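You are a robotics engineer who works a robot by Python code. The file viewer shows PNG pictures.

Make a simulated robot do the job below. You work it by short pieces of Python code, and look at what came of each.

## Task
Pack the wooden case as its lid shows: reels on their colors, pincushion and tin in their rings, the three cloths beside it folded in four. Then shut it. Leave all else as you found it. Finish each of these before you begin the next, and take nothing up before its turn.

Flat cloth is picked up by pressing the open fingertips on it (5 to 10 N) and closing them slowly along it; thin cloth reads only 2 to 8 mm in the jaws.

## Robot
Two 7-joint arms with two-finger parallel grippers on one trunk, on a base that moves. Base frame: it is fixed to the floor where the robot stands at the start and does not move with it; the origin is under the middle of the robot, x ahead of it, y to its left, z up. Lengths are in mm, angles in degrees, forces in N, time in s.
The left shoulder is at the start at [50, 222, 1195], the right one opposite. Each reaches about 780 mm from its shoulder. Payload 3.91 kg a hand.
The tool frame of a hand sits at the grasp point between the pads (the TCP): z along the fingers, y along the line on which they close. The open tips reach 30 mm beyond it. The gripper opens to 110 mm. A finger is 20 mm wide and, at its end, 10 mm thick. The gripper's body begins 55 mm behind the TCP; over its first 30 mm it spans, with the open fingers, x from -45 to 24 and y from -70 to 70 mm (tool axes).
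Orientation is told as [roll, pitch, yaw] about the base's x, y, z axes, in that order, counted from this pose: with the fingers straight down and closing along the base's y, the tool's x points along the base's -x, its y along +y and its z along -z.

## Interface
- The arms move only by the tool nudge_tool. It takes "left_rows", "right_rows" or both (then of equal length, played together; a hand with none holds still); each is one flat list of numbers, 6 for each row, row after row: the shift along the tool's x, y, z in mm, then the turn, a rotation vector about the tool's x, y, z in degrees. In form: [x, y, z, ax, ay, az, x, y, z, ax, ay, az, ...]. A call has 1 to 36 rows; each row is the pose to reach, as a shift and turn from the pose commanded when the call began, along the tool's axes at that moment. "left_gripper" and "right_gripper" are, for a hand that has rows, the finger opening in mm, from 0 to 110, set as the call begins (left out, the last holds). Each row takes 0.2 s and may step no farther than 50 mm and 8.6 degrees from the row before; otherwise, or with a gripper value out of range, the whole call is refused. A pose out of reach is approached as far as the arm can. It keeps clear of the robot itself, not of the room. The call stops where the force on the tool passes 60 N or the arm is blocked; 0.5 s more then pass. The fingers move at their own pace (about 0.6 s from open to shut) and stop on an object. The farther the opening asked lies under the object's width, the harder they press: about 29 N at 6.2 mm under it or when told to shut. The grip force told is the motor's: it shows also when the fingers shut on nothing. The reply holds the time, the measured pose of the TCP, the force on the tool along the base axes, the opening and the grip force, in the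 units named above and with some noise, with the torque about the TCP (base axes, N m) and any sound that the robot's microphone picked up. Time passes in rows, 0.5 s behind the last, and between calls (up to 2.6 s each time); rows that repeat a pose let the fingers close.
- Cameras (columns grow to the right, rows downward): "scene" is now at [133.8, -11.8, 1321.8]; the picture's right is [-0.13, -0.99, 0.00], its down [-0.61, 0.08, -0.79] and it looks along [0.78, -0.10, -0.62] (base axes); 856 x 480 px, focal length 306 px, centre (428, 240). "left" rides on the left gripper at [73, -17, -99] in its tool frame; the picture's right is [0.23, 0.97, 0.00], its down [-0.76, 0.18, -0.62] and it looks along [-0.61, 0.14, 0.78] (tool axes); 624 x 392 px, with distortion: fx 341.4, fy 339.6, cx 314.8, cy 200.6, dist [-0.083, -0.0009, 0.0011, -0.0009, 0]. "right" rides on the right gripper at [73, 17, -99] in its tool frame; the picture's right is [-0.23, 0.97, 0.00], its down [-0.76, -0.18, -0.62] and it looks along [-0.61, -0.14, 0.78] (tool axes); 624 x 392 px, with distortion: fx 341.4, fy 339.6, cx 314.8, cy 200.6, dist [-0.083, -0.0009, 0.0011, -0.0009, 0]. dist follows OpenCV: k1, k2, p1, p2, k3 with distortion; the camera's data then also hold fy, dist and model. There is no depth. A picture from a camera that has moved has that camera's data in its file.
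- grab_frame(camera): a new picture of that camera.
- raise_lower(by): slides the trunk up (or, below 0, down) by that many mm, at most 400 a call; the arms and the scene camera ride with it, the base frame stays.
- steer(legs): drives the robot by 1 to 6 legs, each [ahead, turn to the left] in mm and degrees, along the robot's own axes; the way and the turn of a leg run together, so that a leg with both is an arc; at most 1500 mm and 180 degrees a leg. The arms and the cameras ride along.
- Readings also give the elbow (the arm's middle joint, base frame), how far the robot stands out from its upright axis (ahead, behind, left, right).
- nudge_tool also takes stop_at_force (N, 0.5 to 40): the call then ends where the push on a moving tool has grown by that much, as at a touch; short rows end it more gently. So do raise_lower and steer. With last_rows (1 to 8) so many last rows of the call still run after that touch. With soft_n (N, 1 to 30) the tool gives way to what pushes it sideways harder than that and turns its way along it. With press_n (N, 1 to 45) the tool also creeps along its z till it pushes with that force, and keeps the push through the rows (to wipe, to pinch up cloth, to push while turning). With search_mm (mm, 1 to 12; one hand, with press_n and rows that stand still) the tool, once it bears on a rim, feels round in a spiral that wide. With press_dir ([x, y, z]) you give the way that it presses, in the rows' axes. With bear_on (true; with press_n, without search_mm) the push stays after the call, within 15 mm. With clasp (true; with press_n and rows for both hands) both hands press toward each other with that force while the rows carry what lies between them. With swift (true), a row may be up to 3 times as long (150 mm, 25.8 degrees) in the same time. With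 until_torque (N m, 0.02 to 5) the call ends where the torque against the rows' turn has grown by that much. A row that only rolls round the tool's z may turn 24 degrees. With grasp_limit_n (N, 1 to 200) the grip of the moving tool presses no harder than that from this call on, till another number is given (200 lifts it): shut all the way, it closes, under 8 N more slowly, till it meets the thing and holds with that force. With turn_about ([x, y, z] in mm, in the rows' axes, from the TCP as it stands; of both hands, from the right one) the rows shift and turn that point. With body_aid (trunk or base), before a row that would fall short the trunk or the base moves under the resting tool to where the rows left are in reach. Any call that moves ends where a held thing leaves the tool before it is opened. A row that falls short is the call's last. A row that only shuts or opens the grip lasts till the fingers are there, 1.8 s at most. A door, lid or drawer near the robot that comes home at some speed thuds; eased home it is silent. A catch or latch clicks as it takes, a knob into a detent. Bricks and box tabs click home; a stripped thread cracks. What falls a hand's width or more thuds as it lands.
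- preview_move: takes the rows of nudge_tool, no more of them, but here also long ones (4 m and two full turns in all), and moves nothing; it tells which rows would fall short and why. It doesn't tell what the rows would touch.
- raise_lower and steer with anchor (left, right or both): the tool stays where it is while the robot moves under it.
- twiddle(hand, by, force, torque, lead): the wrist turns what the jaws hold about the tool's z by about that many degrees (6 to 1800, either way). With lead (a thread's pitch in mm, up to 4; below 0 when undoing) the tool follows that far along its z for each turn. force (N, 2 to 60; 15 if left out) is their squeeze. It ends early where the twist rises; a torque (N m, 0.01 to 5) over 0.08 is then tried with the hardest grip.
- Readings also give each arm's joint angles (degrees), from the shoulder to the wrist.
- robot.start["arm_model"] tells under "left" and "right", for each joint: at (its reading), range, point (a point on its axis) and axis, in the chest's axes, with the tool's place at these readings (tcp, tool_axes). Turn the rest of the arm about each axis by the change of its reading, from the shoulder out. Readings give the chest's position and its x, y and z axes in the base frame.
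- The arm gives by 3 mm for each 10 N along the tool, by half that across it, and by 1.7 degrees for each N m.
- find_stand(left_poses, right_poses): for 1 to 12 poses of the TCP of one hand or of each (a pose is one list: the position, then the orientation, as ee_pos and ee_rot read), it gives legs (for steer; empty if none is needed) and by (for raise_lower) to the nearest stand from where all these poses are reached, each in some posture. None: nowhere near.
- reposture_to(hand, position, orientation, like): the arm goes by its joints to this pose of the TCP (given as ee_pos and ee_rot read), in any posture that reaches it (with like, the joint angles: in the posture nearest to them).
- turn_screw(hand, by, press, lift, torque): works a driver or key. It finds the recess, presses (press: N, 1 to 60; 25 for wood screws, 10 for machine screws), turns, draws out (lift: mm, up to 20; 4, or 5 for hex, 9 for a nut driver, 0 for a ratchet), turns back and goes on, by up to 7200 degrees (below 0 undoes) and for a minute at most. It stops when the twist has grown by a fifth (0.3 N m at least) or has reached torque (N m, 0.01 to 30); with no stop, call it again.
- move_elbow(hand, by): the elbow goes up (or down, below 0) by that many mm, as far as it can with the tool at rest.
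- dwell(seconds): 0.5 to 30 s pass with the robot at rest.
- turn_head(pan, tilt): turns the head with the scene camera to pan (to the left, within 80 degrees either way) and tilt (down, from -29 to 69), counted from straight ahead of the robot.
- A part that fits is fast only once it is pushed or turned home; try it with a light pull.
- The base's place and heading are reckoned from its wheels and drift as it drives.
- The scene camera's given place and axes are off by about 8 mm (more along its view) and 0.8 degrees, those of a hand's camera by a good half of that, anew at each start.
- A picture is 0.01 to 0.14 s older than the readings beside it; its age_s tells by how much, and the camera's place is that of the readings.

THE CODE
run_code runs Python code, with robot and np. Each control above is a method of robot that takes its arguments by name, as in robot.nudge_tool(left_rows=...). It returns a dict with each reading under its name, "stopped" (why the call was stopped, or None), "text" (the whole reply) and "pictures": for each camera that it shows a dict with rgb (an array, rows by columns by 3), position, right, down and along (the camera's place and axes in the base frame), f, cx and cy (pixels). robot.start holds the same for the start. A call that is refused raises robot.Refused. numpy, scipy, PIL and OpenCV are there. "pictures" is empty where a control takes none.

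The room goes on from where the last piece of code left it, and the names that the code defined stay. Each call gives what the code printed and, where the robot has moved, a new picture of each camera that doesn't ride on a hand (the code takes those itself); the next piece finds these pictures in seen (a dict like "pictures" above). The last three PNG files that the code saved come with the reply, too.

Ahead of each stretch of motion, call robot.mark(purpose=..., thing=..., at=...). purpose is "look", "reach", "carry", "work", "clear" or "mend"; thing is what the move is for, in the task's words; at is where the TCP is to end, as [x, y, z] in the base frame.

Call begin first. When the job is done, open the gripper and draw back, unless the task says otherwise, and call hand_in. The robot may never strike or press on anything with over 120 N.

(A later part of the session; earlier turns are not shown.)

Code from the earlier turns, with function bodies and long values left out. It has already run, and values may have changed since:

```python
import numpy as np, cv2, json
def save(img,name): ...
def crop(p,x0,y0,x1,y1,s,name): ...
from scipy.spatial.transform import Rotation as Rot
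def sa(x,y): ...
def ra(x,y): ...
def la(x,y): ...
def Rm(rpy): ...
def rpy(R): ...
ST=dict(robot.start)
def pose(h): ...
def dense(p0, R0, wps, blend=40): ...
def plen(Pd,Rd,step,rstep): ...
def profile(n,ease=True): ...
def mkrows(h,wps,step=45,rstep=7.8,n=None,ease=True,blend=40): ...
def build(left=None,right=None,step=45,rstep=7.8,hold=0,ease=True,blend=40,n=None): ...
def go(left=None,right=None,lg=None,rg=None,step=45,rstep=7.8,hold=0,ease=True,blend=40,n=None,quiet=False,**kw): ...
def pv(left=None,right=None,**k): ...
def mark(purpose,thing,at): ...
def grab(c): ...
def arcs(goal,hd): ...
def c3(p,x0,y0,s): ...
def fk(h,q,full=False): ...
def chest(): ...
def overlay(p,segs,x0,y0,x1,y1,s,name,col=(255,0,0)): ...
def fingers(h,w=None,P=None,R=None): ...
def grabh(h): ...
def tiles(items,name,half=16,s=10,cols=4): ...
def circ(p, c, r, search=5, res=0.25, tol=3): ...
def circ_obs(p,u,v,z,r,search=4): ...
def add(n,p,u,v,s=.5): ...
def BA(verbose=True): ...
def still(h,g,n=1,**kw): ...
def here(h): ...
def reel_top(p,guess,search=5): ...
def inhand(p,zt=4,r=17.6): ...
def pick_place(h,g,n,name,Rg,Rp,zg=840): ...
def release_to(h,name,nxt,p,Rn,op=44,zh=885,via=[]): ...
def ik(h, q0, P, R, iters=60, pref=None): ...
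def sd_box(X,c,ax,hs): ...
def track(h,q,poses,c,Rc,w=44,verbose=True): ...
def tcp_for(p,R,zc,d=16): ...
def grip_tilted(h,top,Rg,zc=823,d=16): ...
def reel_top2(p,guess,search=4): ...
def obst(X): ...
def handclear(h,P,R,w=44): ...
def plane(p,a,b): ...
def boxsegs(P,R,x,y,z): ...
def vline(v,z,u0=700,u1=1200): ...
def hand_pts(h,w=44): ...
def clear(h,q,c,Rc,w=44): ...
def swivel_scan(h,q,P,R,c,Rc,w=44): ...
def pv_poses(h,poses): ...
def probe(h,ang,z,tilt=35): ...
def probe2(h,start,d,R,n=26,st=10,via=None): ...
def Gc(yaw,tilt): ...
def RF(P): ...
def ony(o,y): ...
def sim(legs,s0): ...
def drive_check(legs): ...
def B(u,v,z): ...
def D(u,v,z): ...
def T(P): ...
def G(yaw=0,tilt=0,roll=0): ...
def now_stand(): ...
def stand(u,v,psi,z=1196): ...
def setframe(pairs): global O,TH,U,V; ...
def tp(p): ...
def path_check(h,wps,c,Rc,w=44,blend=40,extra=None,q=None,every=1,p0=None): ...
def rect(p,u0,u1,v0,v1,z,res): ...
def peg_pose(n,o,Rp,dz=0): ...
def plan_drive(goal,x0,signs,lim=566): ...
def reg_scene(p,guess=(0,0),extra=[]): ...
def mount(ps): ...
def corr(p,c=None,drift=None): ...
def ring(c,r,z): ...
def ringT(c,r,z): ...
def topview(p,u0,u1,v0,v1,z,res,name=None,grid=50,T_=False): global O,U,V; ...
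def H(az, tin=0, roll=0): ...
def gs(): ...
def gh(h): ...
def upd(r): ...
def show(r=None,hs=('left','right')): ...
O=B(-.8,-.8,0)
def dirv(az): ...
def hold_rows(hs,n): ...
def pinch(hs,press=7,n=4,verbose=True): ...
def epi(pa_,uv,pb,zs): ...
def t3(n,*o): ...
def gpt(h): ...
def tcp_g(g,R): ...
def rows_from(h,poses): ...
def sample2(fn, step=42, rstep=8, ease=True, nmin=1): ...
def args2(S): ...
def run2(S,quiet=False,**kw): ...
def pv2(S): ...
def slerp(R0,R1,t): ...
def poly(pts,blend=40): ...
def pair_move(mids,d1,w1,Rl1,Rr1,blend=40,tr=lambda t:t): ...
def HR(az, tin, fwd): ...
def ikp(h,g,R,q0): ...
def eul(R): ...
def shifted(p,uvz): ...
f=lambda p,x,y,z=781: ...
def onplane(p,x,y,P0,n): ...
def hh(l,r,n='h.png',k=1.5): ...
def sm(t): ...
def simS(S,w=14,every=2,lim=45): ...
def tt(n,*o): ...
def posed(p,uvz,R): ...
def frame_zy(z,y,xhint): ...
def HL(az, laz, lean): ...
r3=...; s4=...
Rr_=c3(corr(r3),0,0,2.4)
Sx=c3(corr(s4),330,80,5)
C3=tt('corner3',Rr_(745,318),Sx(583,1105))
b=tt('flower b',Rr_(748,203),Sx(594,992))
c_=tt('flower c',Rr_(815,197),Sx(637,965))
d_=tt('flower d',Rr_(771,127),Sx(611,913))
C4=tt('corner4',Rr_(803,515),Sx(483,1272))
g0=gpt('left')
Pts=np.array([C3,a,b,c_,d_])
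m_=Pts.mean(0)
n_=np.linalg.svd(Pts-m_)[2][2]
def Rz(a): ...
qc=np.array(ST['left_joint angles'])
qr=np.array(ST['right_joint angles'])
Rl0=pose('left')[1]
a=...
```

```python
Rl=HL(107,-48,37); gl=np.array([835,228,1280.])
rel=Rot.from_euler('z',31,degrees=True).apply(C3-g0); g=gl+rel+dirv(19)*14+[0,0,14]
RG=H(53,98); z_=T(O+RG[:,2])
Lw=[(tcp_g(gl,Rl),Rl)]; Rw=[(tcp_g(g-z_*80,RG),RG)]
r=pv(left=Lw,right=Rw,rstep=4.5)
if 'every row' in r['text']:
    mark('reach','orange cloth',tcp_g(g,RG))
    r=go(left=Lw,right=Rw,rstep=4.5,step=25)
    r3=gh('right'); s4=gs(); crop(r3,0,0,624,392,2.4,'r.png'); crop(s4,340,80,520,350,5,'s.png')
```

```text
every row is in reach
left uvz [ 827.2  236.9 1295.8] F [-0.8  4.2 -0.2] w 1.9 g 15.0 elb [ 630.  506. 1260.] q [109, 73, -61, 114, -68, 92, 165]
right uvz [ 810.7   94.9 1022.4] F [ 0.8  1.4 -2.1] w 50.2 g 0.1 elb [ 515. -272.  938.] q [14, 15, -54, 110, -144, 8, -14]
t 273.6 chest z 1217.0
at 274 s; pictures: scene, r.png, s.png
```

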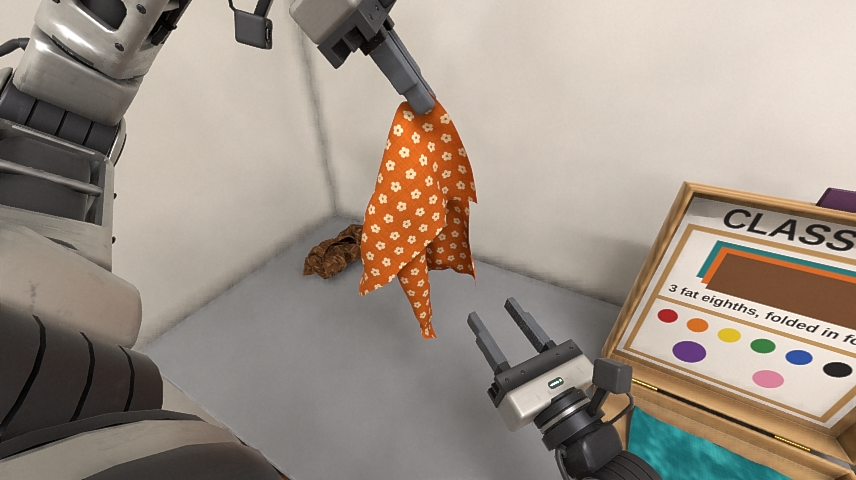

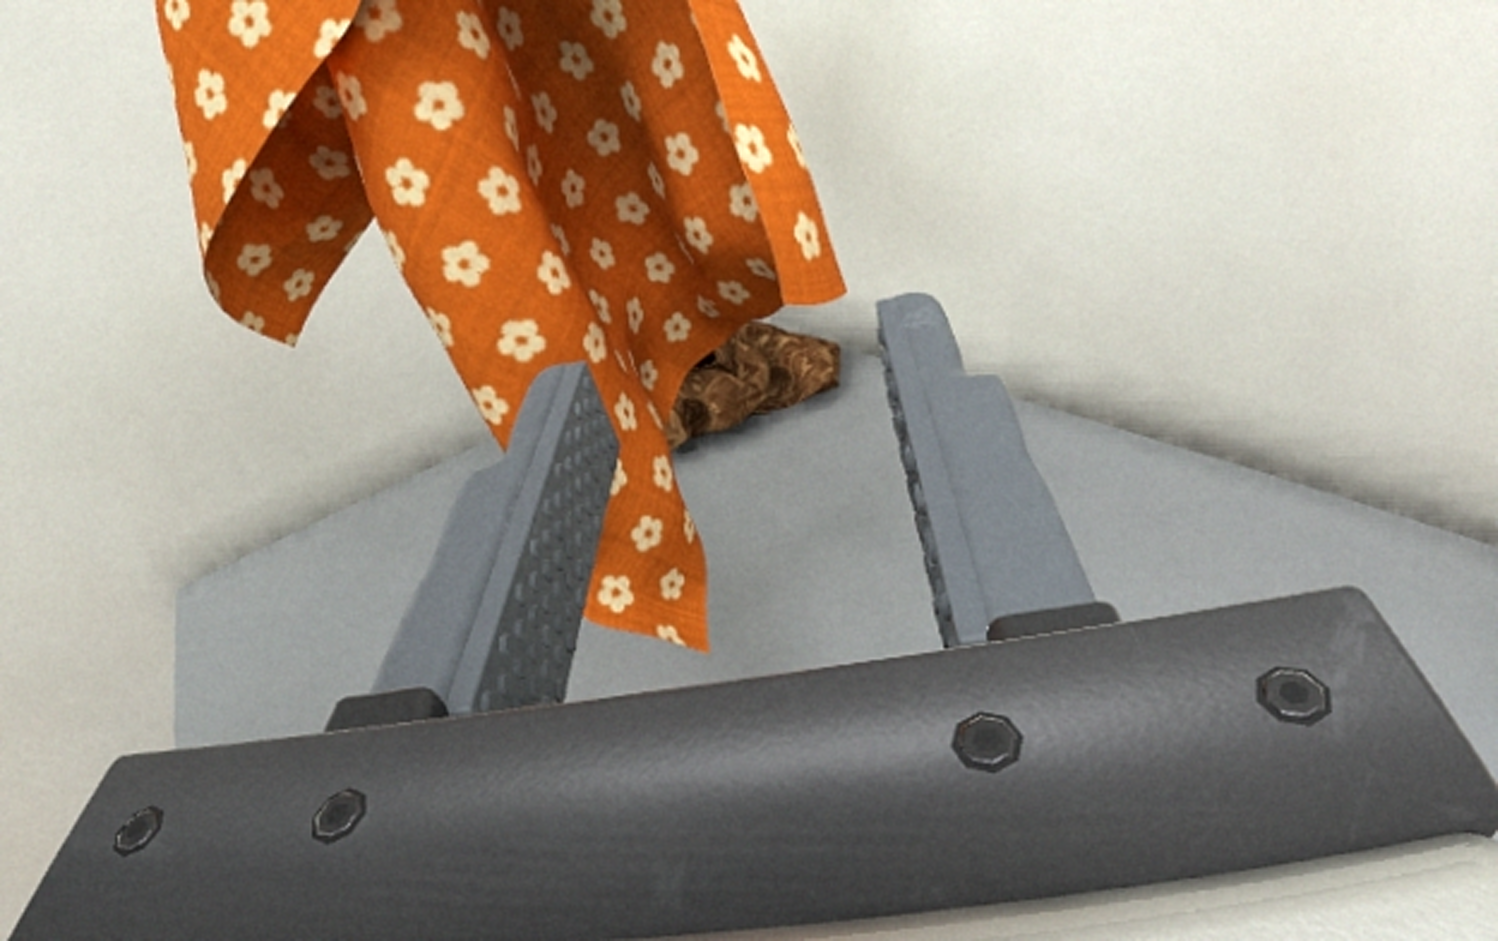

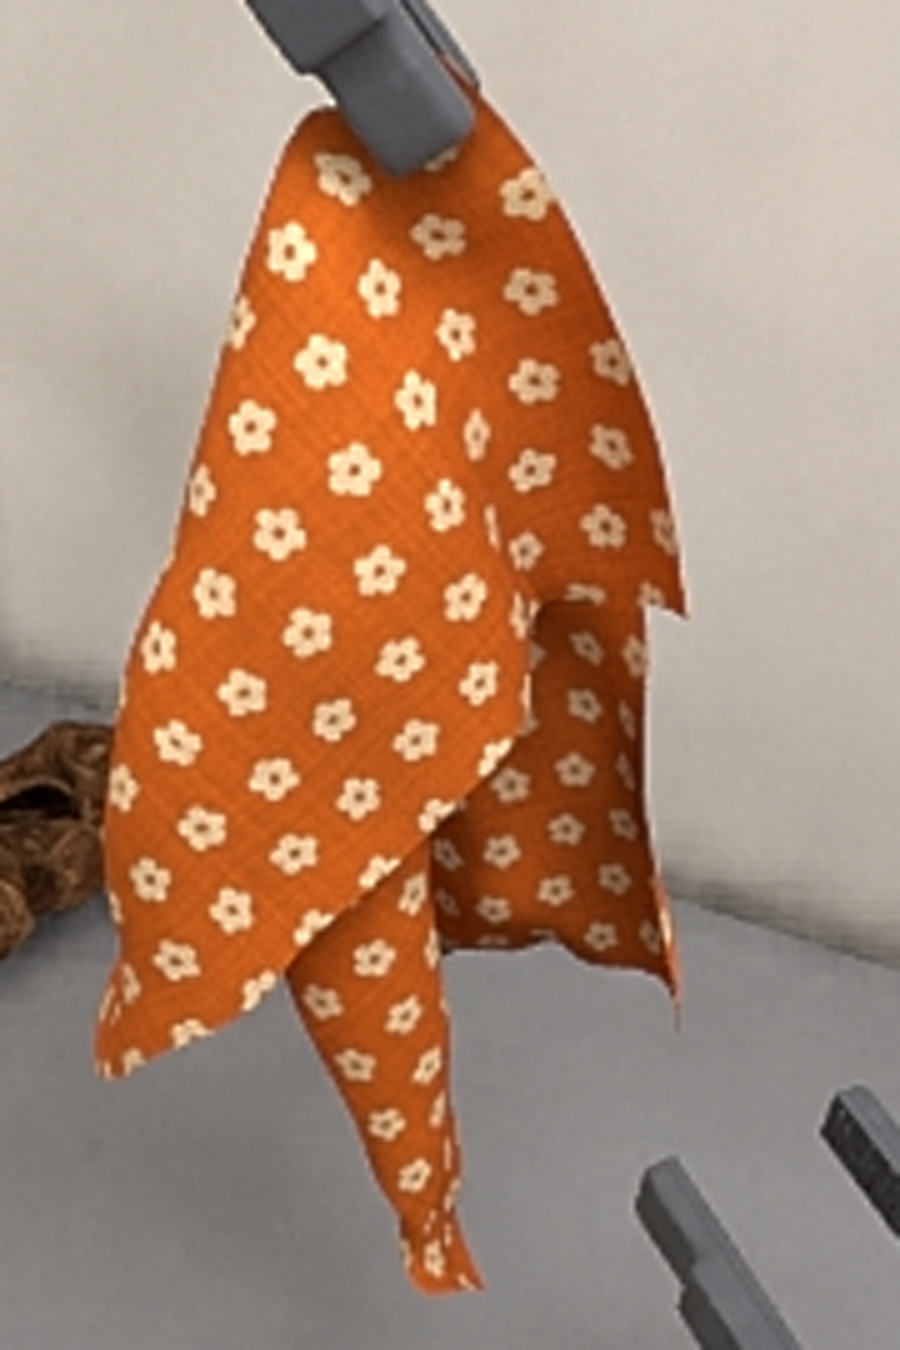

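```python
r4=gh('right'); s5=gs()
a=cv2.resize(r3['rgb'][40:170,260:390],None,fx=5,fy=5,interpolation=cv2.INTER_CUBIC); b=cv2.resize(r4['rgb'][40:170,260:390],None,fx=5,fy=5,interpolation=cv2.INTER_CUBIC)
c1=cv2.resize(s4['rgb'][230:295,440:505],None,fx=10,fy=10,interpolation=cv2.INTER_CUBIC); c2=cv2.resize(s5['rgb'][230:295,440:505],None,fx=10,fy=10,interpolation=cv2.INTER_CUBIC)
save(np.vstack([np.hstack([a,b]),np.hstack([c1,c2])]),'r.png')
```

```text
at 274 s; pictures: r.png
```

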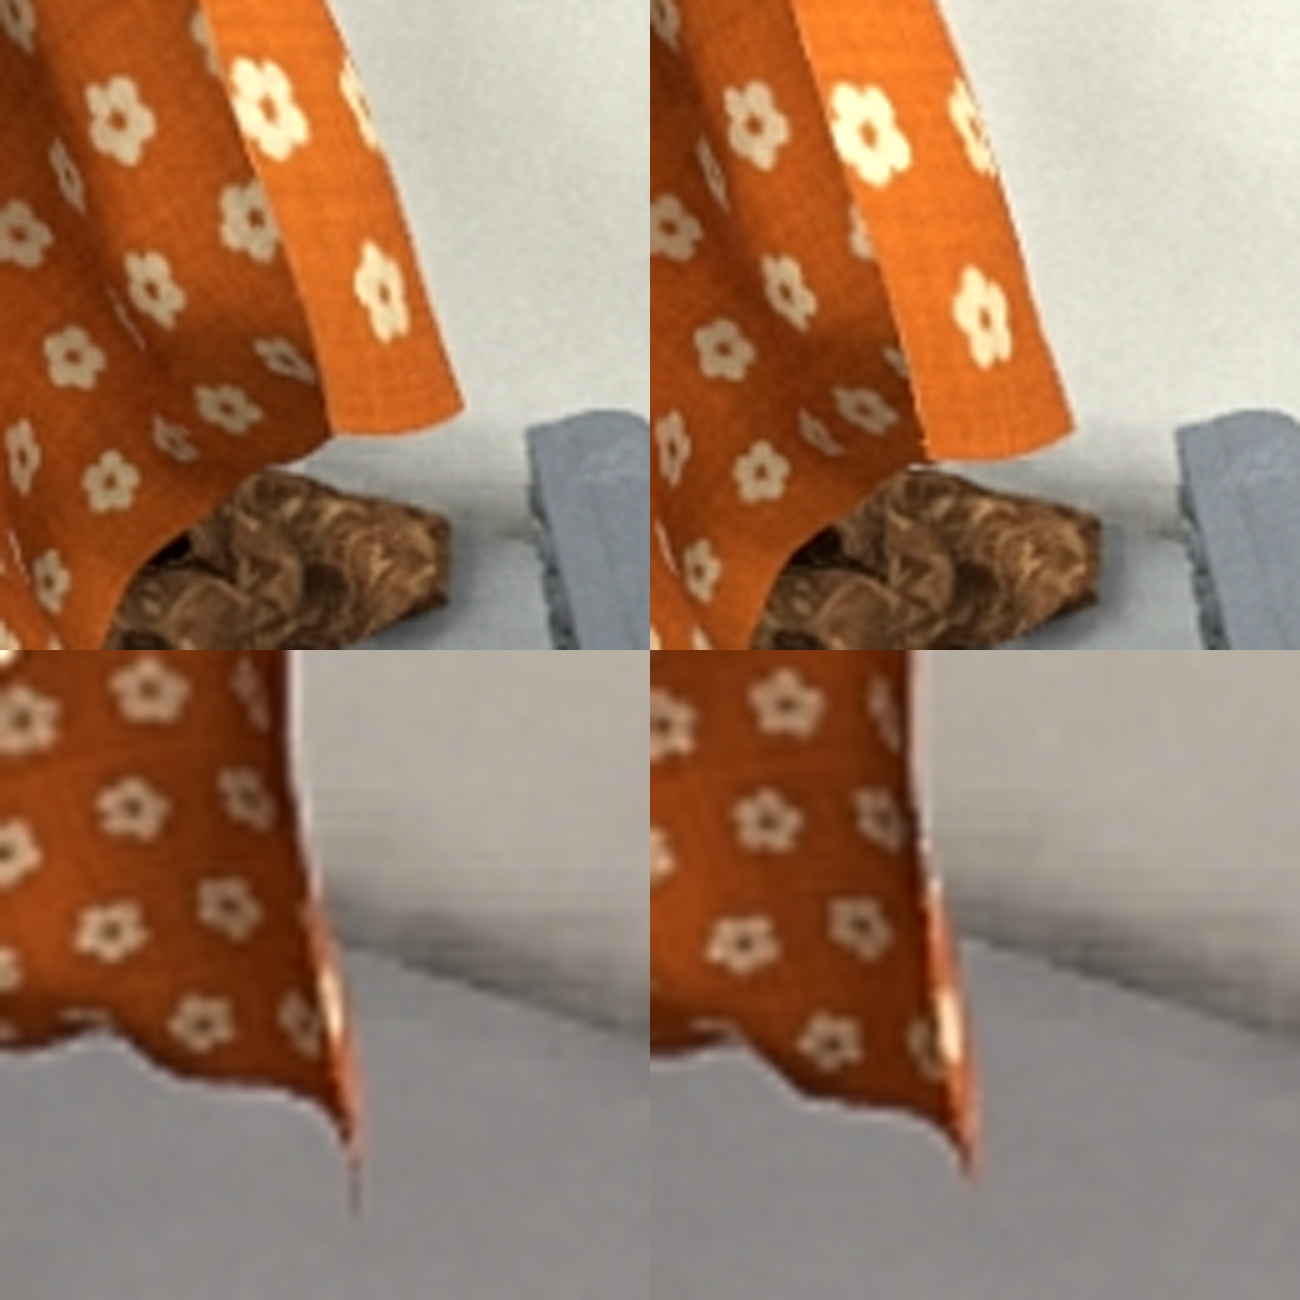

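```python
Ra=c3(corr(r3),260,40,5); Rb=c3(corr(r4),260,40,5); Sa=c3(corr(s4),440,230,10); Sb=c3(corr(s5),440,230,10)
Ca=tt('corner a',Ra(333,434),Sa(355,563)); Cb=tt('corner b',Rb(277,459),Sb(325,590))
Fa=tt('flower a',Ra(383,291),Sa(338,400)); Fb=tt('flower b',Rb(335,317),Sb(302,410))
tt('flower b2',Rb(218,131),Sb(287,265))
P,R=pose('right')
for X in(Ca,Cb,Fa,Fb): print((R.T@(B(*X)-P)).round(1))
```

```text
corner a [ 863.1  153.7 1022.4] [0.7, 0.7]
corner b [ 856.6  155.9 1021.6] [0.7, 0.7]
flower a [ 883.3  166.1 1032.3] [2.0, 2.0]
flower b [ 879.3  170.7 1030.6] [2.7, 2.7]
flower b2 [ 875.3  176.  1056.8] [6.0, 6.0]
[-10.7   6.9  77.8]
[-11.2   0.4  75.5]
[ -3.8  15.7 100.9]
[ -5.7   9.8 102. ]
at 274 s; pictures: none, as the robot has not moved
```

```python
Pg=P+R@np.array([4,8,74.])
mark('reach','orange cloth',Pg)
r=go(right=[(Pg,R)],step=28,quiet=True)
r3=gh('right')
r=upd(robot.nudge_tool(right_rows=[0.]*12,right_gripper=0.,grasp_limit_n=15)); show(r,['right'])
r4=gh('right'); hh(r3,r4); s4=gs(); crop(s4,400,180,540,320,6,'s.png')
```

```text
right uvz [ 861.1  148.6 1036.5] F [ 1.2 -1.2 -0.5] w 1.6 g 28.5 elb [ 560. -212.  945.] q [22, 2, -53, 96, -137, 10, -22]
t 277.8 chest z 1217.8
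at 278 s; pictures: scene, h.png, s.png
```

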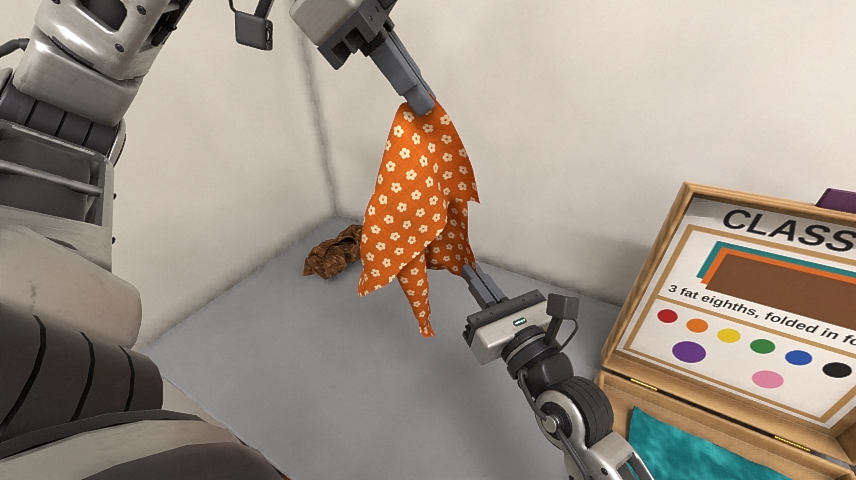

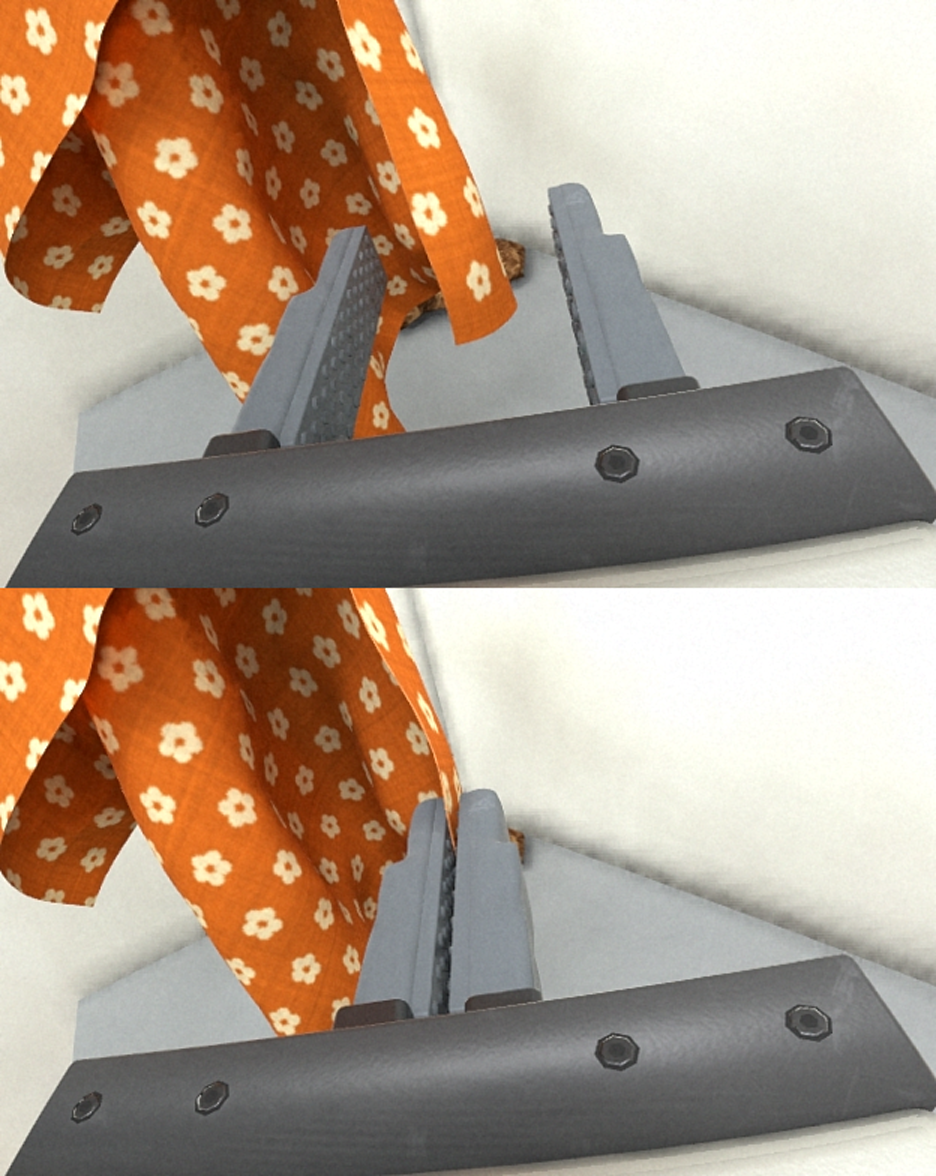

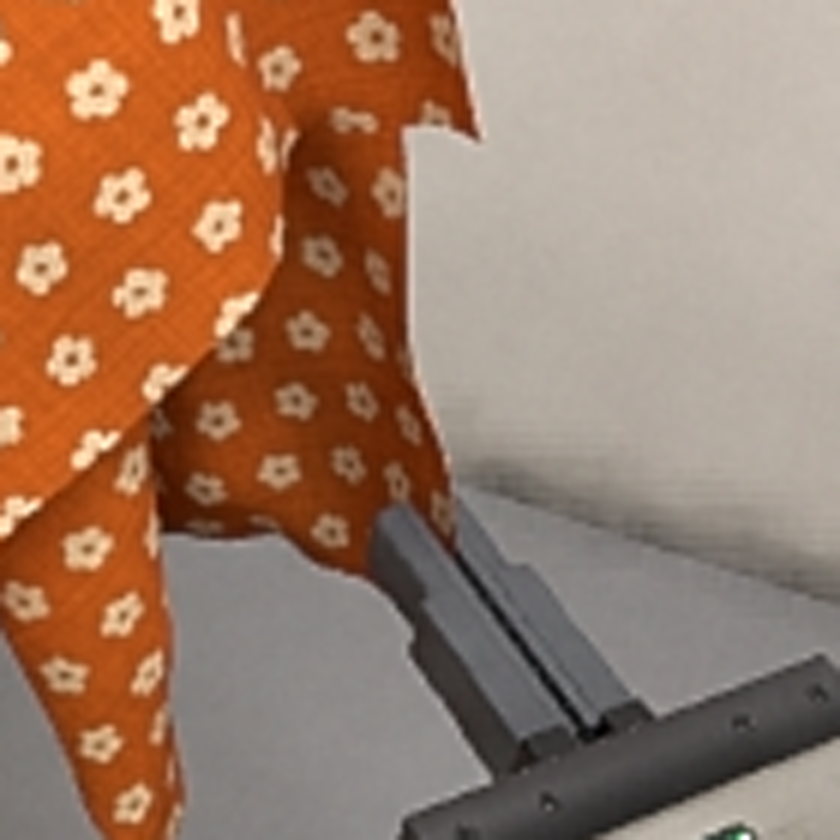

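```python
c,Rc=chest()
q0=np.array([105,50,-62,110,-70,90,140.])
for g,az,laz,lean in(((810,50,1280),-50,55,35),((810,50,1280),-60,70,40),((810,50,1280),-30,70,40),((770,4,1250),-60,80,40),((700,15,1235),-60,70,40),((800,20,1135),-60,55,30),((955,20,1020),-65,35,30),((860,5,950),-65,40,28),((775,0,870),-60,50,22),((737,-3,805),-60,50,22),((737,-3,805),-50,50,22)):
    q,e,el,cl=ikp('right',g,HL(az,laz,lean),q0); print(g,az,laz,lean,q.round(),round(e,2),el.round(),cl); 
    if e<.02: q0=q
```

```text
(810, 50, 1280) -50 55 35 [110.  18. -66. 100. -80.  83. 132.] 0.0 [ 698. -305. 1326.] {}
(810, 50, 1280) -60 70 40 [105.  20. -63.  99. -75.  78. 139.] 0.0 [ 700. -320. 1299.] {}
(810, 50, 1280) -30 70 40 [103.  20. -61.  99. -77.  80. 109.] 0.0 [ 704. -317. 1292.] {}
(770, 4, 1250) -60 80 40 [ 98.  31. -60. 110. -69.  79. 139.] 0.0 [ 680. -370. 1266.] {}
(700, 15, 1235) -60 70 40 [103.  33. -60. 128. -74.  74. 156.] 0.0 [ 669. -378. 1286.] {}
(800, 20, 1135) -60 55 30 [ 97.  26. -77. 117. -92.  76. 146.] 0.0 [ 698. -345. 1255.] {}
(955, 20, 1020) -65 35 30 [  86.   14.  -88.   86. -109.   65.  132.] 0.0 [ 724. -290. 1200.] {}
(860, 5, 950) -65 40 28 [  80.   23.  -94.  107. -120.   63.  147.] 0.0 [ 702. -333. 1165.] {}
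(775, 0, 870) -60 50 22 [  71.   25. -102.  114. -128.   62.  151.] 0.0 [ 686. -340. 1125.] {}
(737, -3, 805) -60 50 22 [  63.   25. -108.  113. -142.   59.  156.] 0.0 [ 668. -339. 1085.] {'case': (33, 145)}
(737, -3, 805) -50 50 22 [  65.   24. -111.  113. -141.   57.  148.] 0.0 [ 675. -336. 1095.] {'case': (33, 145)}
at 278 s; pictures: none, as the robot has not moved
```

```python
Rl1=HL(65,-55,42); Rr1=HL(25,58,58)
L1w=[(tcp_g([835,325,1150],Rl1),Rl1)]; R1w=[(tcp_g([855,125,1150],Rr1),Rr1)]
Rl2=HL(0,-62,60); Rl3=H(-72,92); Rr2=HL(-50,65,38)
L2w=[(tcp_g([810,345,1125],Rl2),Rl2),(B(785,300,1090),Rl3)]; R2w=[(tcp_g([835,80,1245],slerp(Rr1,Rr2,.55)),slerp(Rr1,Rr2,.55)),(tcp_g([810,50,1280],Rr2),Rr2)]
r=pv(left=L1w+L2w,right=R1w+R2w,blend=50)
print(len(build(L1w,R1w)['left_rows'])//6)
print([round(np.degrees(Rot.from_matrix(a.T@b).magnitude())) for a,b in((pose('left')[1],Rl1),(Rl1,Rl2),(Rl2,Rl3),(pose('right')[1],Rr1),(Rr1,Rr2))])
q=path_check('left',L1w+L2w,c,Rc); q=path_check('right',R1w+R2w,c,Rc)
```

```text
every row is in reach
8
[41, 65, 72, 51, 80]
  end q [ 139.  125. -144.  113.  -26.   64.  -90.] elbow [ 439.  503. 1087.]
  end q [  83.   -1.  -32.   99. -105.  112.  129.] elbow [ 738. -219. 1201.]
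at 278 s; pictures: scene
```

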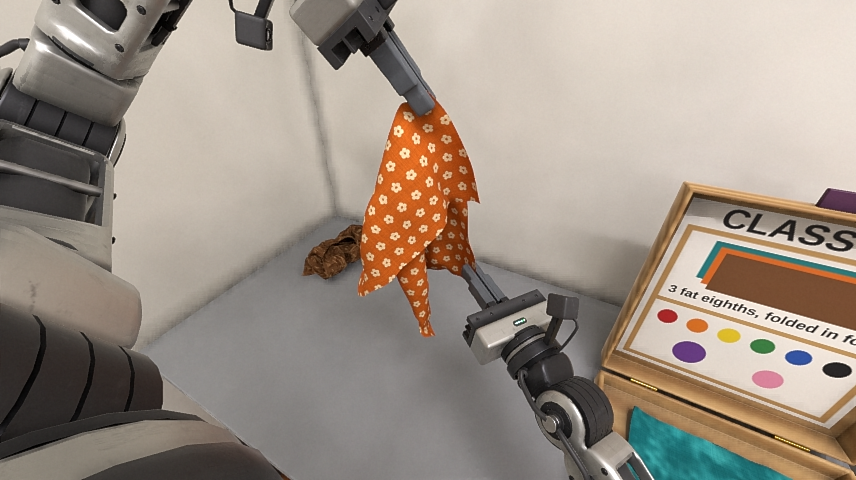

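```python
Rl3=H(-55,90)
L2w=[(tcp_g([800,335,1125],Rl2),Rl2),(B(755,280,1095),Rl3)]
r=pv(left=L1w+L2w,right=R1w+R2w,blend=50)
if 'every row' in r['text']:
    mark('carry','orange cloth',tcp_g([810,50,1280],Rr2))
    r=go(left=L1w,right=R1w,step=36)
    r=go(left=L2w,right=R2w,lg=50,step=30,blend=50)
    l3=gh('left'); r3=gh('right'); s4=gs(); hh(l3,r3); crop(s4,440,60,680,400,4,'s.png')
```

```text
every row is in reach
left uvz [ 826.6  336.7 1165. ] F [ 0.8  2.5 -0.3] w 1.9 g 14.7 elb [ 498.  540. 1221.] q [93, 101, -74, 118, -61, 70, 90]
right uvz [ 845.7  110.2 1160.6] F [ 2.2  0.4 -0.5] w 1.9 g 15.0 elb [ 671. -173. 1029.] q [47, -8, -38, 111, -142, 89, 36]
t 280.3 chest z 1216.9
left uvz [ 754.5  280.9 1094.7] F [ 1.6  5.2 -0.8] w 49.6 g 0.0 elb [ 360.  468. 1080.] q [126, 139, -134, 132, -36, 46, -83]
right uvz [ 804.7   38.9 1296.3] F [ 0.2 -0.1 -0.2] w 1.9 g 14.8 elb [ 729. -270. 1242.] q [92, 9, -45, 99, -92, 98, 132]
t 285.2 chest z 1217.3
at 285 s; pictures: scene, h.png, s.png
```

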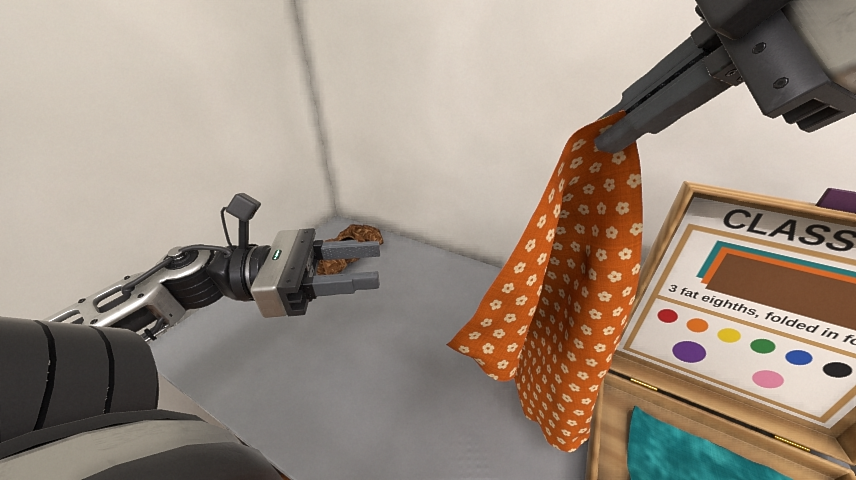

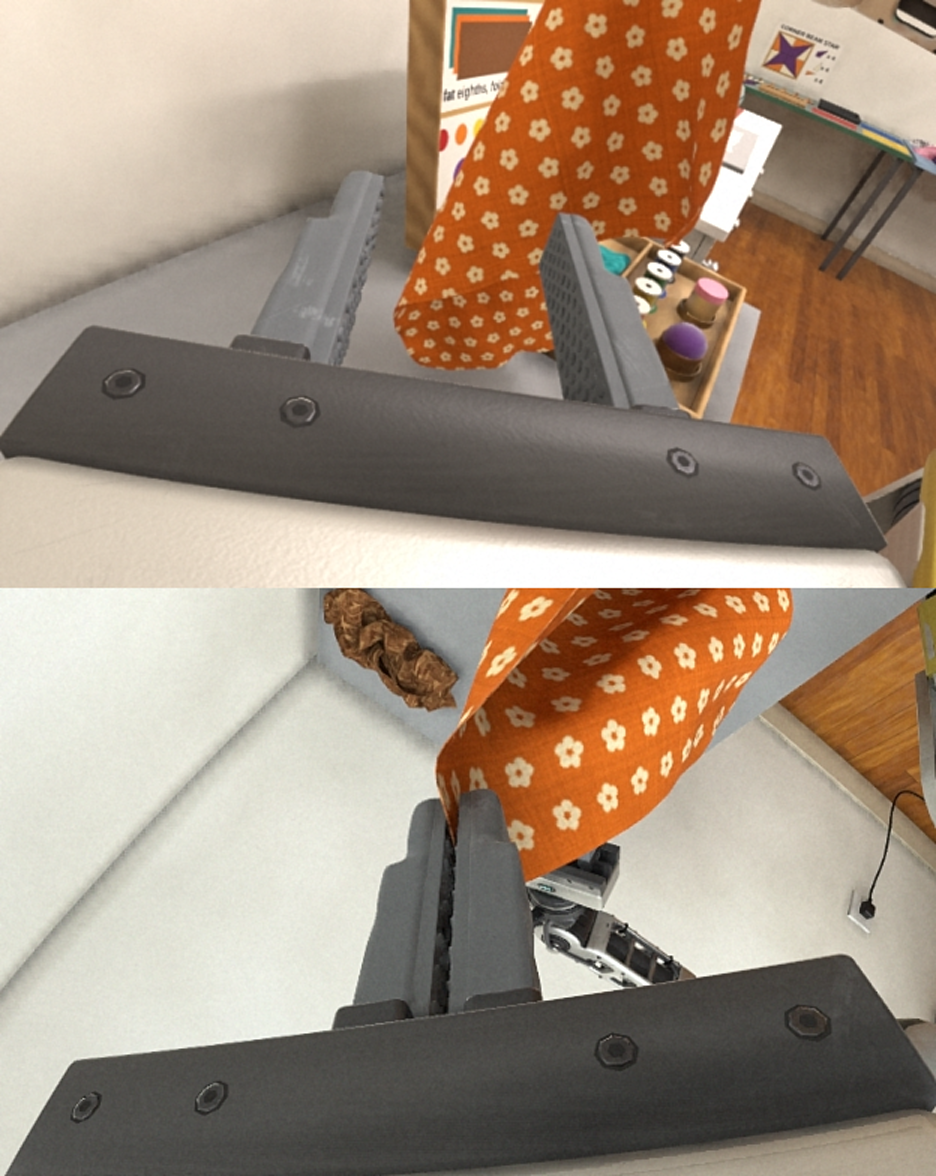

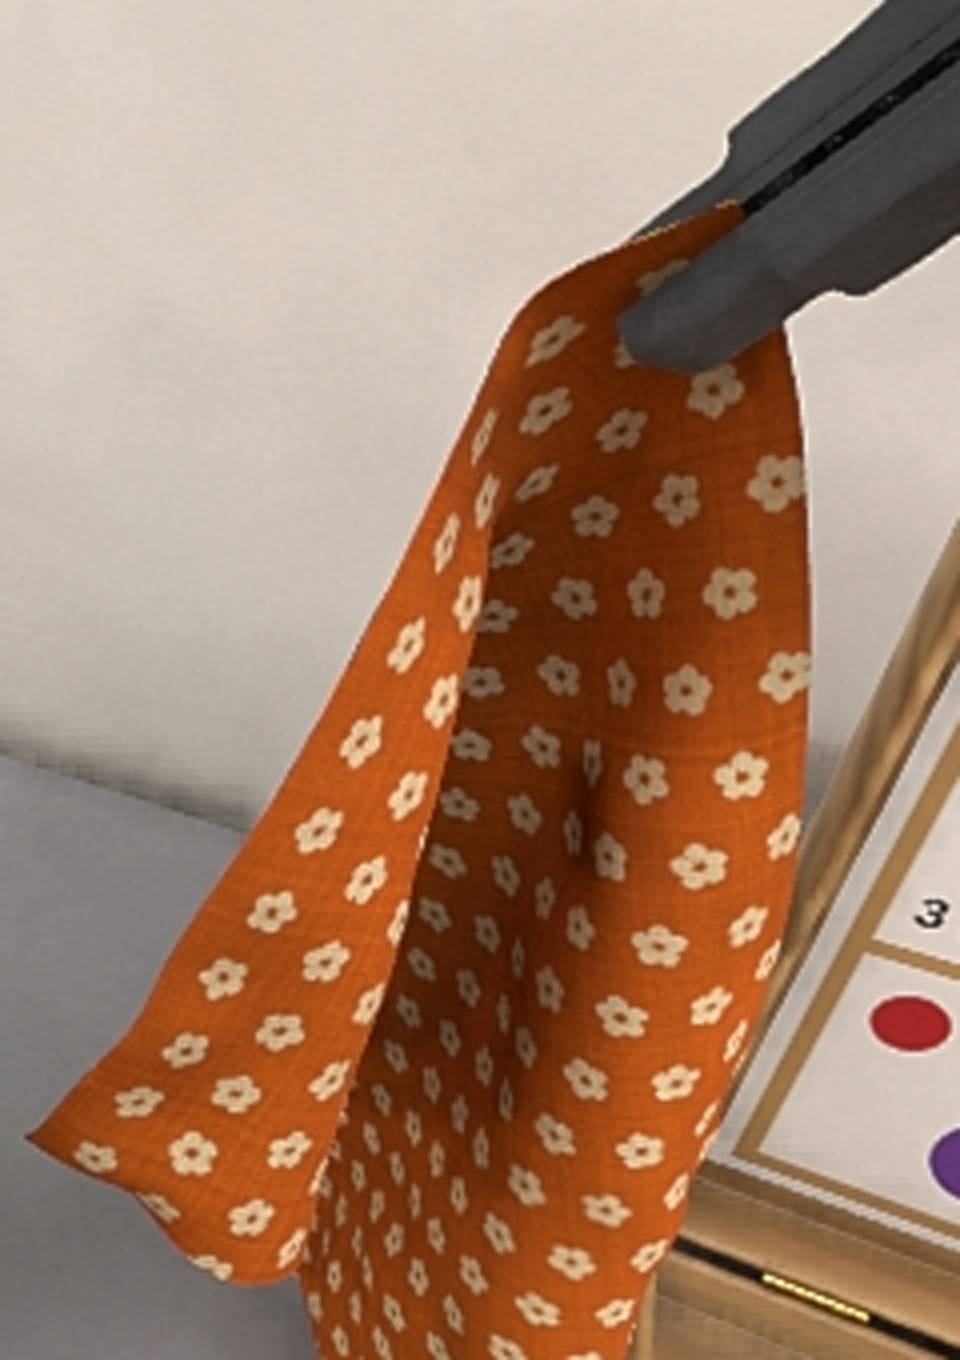

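```python
l4=gh('left'); s5=gs()
crop(l4,330,40,530,220,5,'l.png'); crop(s5,430,270,560,400,7,'s.png'); crop(l3,330,40,530,220,5,'l0.png')
```

```text
at 288 s; pictures: l.png, s.png, l0.png
```

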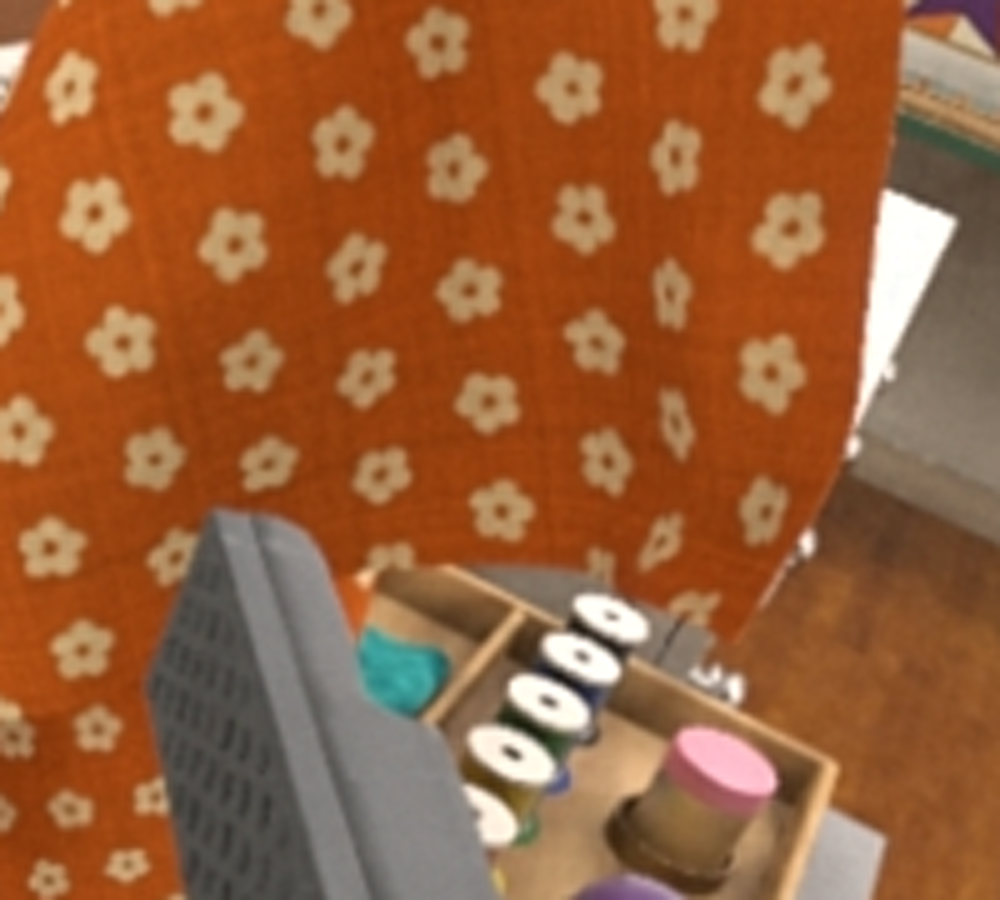

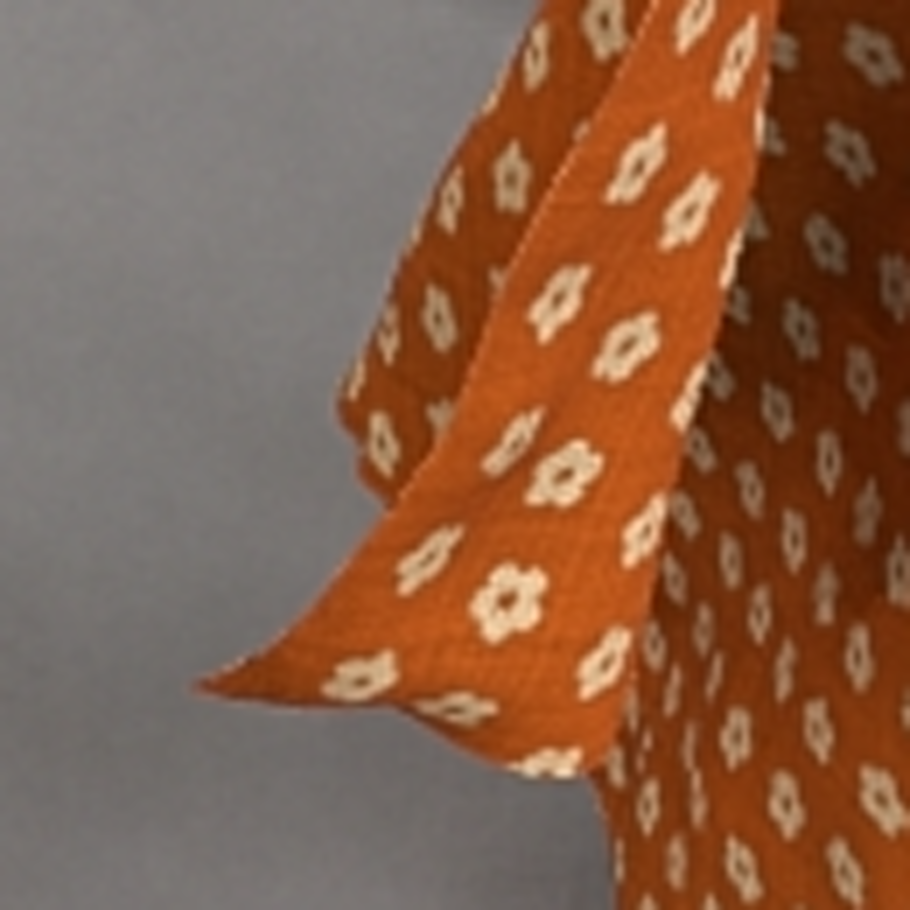

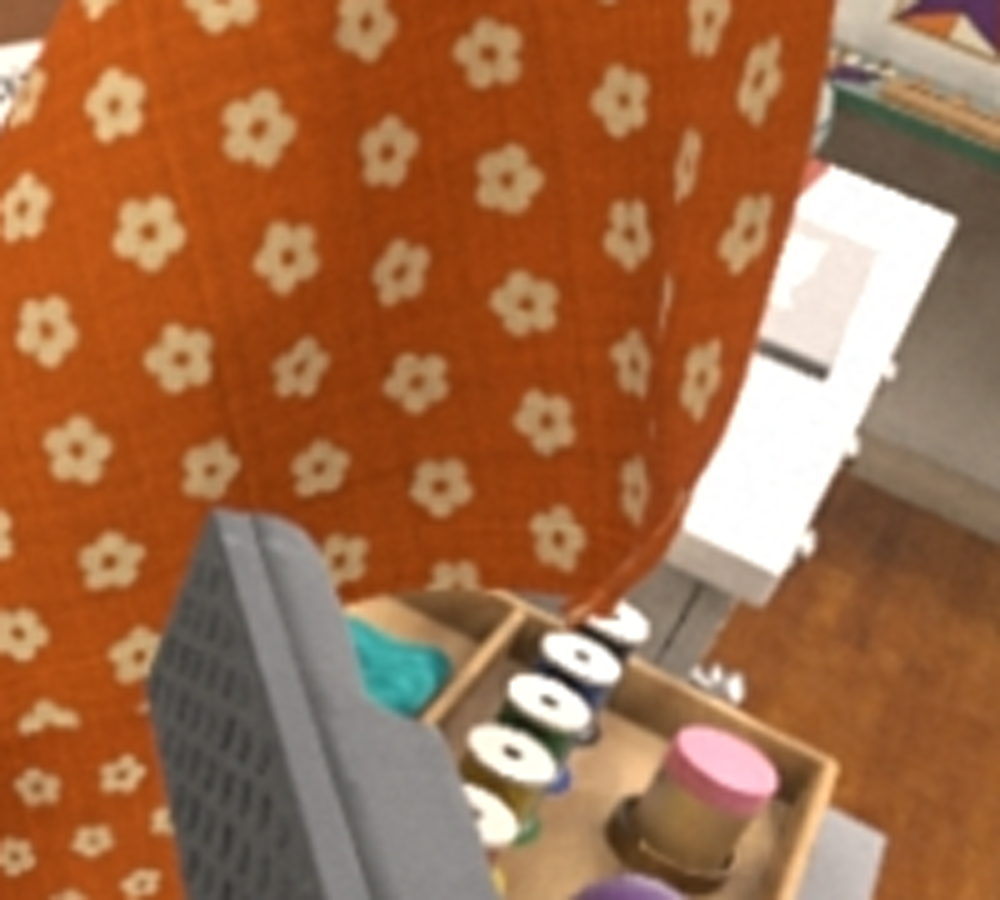

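```python
L=c3(corr(l4),330,40,5); Sx=c3(corr(s5),430,270,7)
Wc=tt('wing',L(735,645),Sx(192,688)); a=tt('a',L(693,608),Sx(362,678)); b=tt('b',L(763,510),Sx(428,560)); c_=tt('c',L(660,540),Sx(457,708)); d_=tt('d',L(772,372),Sx(513,441)); e_=tt('e',L(676,424),Sx(507,600))
gr=gpt('right'); print(gr,np.linalg.norm(Wc-gr))
Pts=np.array([Wc,a,b,c_]); m_=Pts.mean(0); n_=np.linalg.svd(Pts-m_)[2][2]; print(n_.round(2),((Pts-m_)@n_).round(1))
P,R=pose('left')
for X in(Wc,a,b,c_,d_,e_): print((R.T@(B(*X)-P)).round(1))
```

```text
wing [ 706.7  117.1 1062.2] [0.6, 0.6]
a [ 717.9   97.  1058.3] [4.3, 4.3]
b [ 720.1   93.2 1079.7] [9.3, 9.3]
c [ 724.8   82.7 1058.3] [0.1, 0.1]
d [ 729.3   86.5 1098.5] [9.8, 9.8]
e [ 731.8   80.4 1076.8] [0.5, 0.5]
[ 809.9   50.  1280.5] 250.69128076754706
[ 0.9  0.5 -0. ] [-0.2  0.4  0.  -0.2]
[-32.1 132.6 107.6]
[-35.9 134.8 130.5]
[-14.5 135.2 134.9]
[-35.9 137.2 146.2]
[  4.3 131.3 145.6]
[-17.5 132.7 152.1]
at 288 s; pictures: none, as the robot has not moved
```

```python
gW=Wc+dirv(-62)*19+[0,0,9]
c,Rc=chest(); qc=np.array(ST['left_joint angles'])
for hd,tin in((-70,95),(-80,95),(-80,103),(-88,95)):
    R_=H(hd,tin); z_=T(O+R_[:,2])
    print(hd,tin,ikp('left',gW-z_*70,R_,qc)[:3],ikp('left',gW,R_,qc)[:3])
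    t=robot.preview_move(**build([(tcp_g(gW-z_*70,R_),R_),(tcp_g(gW,R_),R_)],None))['text']; print('   ',t[:300])
```

```text
-70 95 (array([  96.2,  112.1, -144. ,  139.2,    9.2,   39.6, -145.8]), np.float64(0.0018774948525356512), array([ 436.4,  532.6, 1190.3])) (array([  31.1,   87.9,  -80.8,  141. ,   49.9,   31.3, -169. ]), np.float64(0.24931100652061786), array([ 554.9,  533.8, 1192.5]))
    left hand would fall short: row 5, 6 (row 5: joint 3, 4, 7 at its end (1 is at the shoulder); short by 9.0 mm and 0.0 degrees; another posture of the arm reaches the last pose; with body_aid the robot looks for a place from which the rows are in reach)
-80 95 (array([ 103.1,  105.4, -144. ,  132.1,    3.7,   47.2, -134.2]), np.float64(0.0016467149742458984), array([ 473.6,  537.7, 1186.2])) (array([  98.4,   84.2, -144. ,  136.8,   36.2,   36.5, -164.8]), np.float64(0.0012166597866486127), array([ 579.4,  528.8, 1207.3]))
    every row is in reach
-80 103 (array([ 139.8,  144. , -144. ,  129. ,  -38. ,   65. ,  -93.9]), np.float64(0.459037884248658), array([ 384.3,  442.8, 1028.3])) (array([  64.9,   81.4, -114.5,  132.6,   37.1,   44.8, -169. ]), np.float64(0.004428010250122606), array([ 588.2,  524.3, 1183.3]))
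    every row is in reach
-88 95 (array([ 105.4,   97.1, -144. ,  126. ,    5. ,   54.1, -131.9]), np.float64(0.0015087109935904167), array([ 516.6,  538.9, 1195. ])) (array([ 101.3,   80.3, -144. ,  131.9,   27.3,   42. , -152.9]), np.float64(0.0015311553866554674), array([ 598.8,  522.8, 1213.5]))
    every row is in reach
at 289 s; pictures: scene
```

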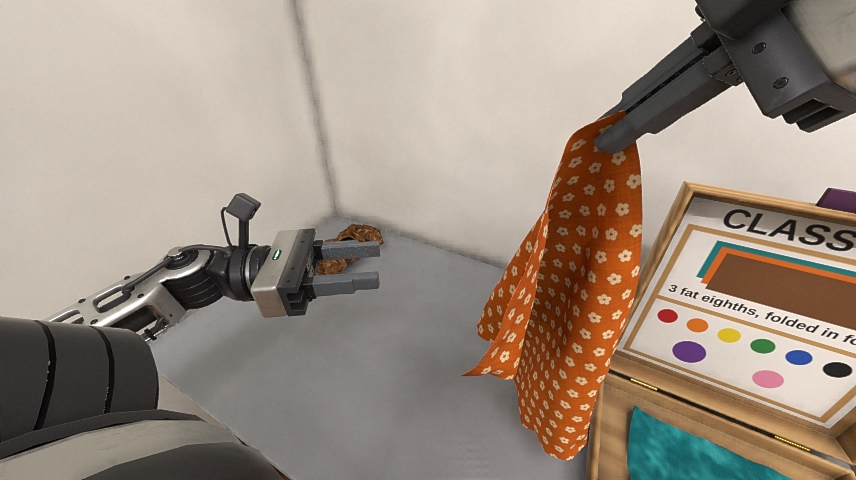

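```python
RG=H(-82,97); z_=T(O+RG[:,2])
mark('reach','orange cloth',tcp_g(gW,RG))
r=go(left=[(tcp_g(gW-z_*70+[-3,0,0],RG),RG)],step=35)
l4=gh('left'); s5=gs()
crop(l4,230,40,430,220,5,'l.png'); crop(s5,400,290,540,420,7,'s.png')
```

```text
left uvz [ 700.4  188.2 1060.3] F [-0.2  5.1 -0.1] w 49.6 g 0.1 elb [ 491.  539. 1189.] q [103, 102, -146, 130, 8, 50, -139]
t 290.6 chest z 1216.8
at 291 s; pictures: scene, l.png, s.png
```

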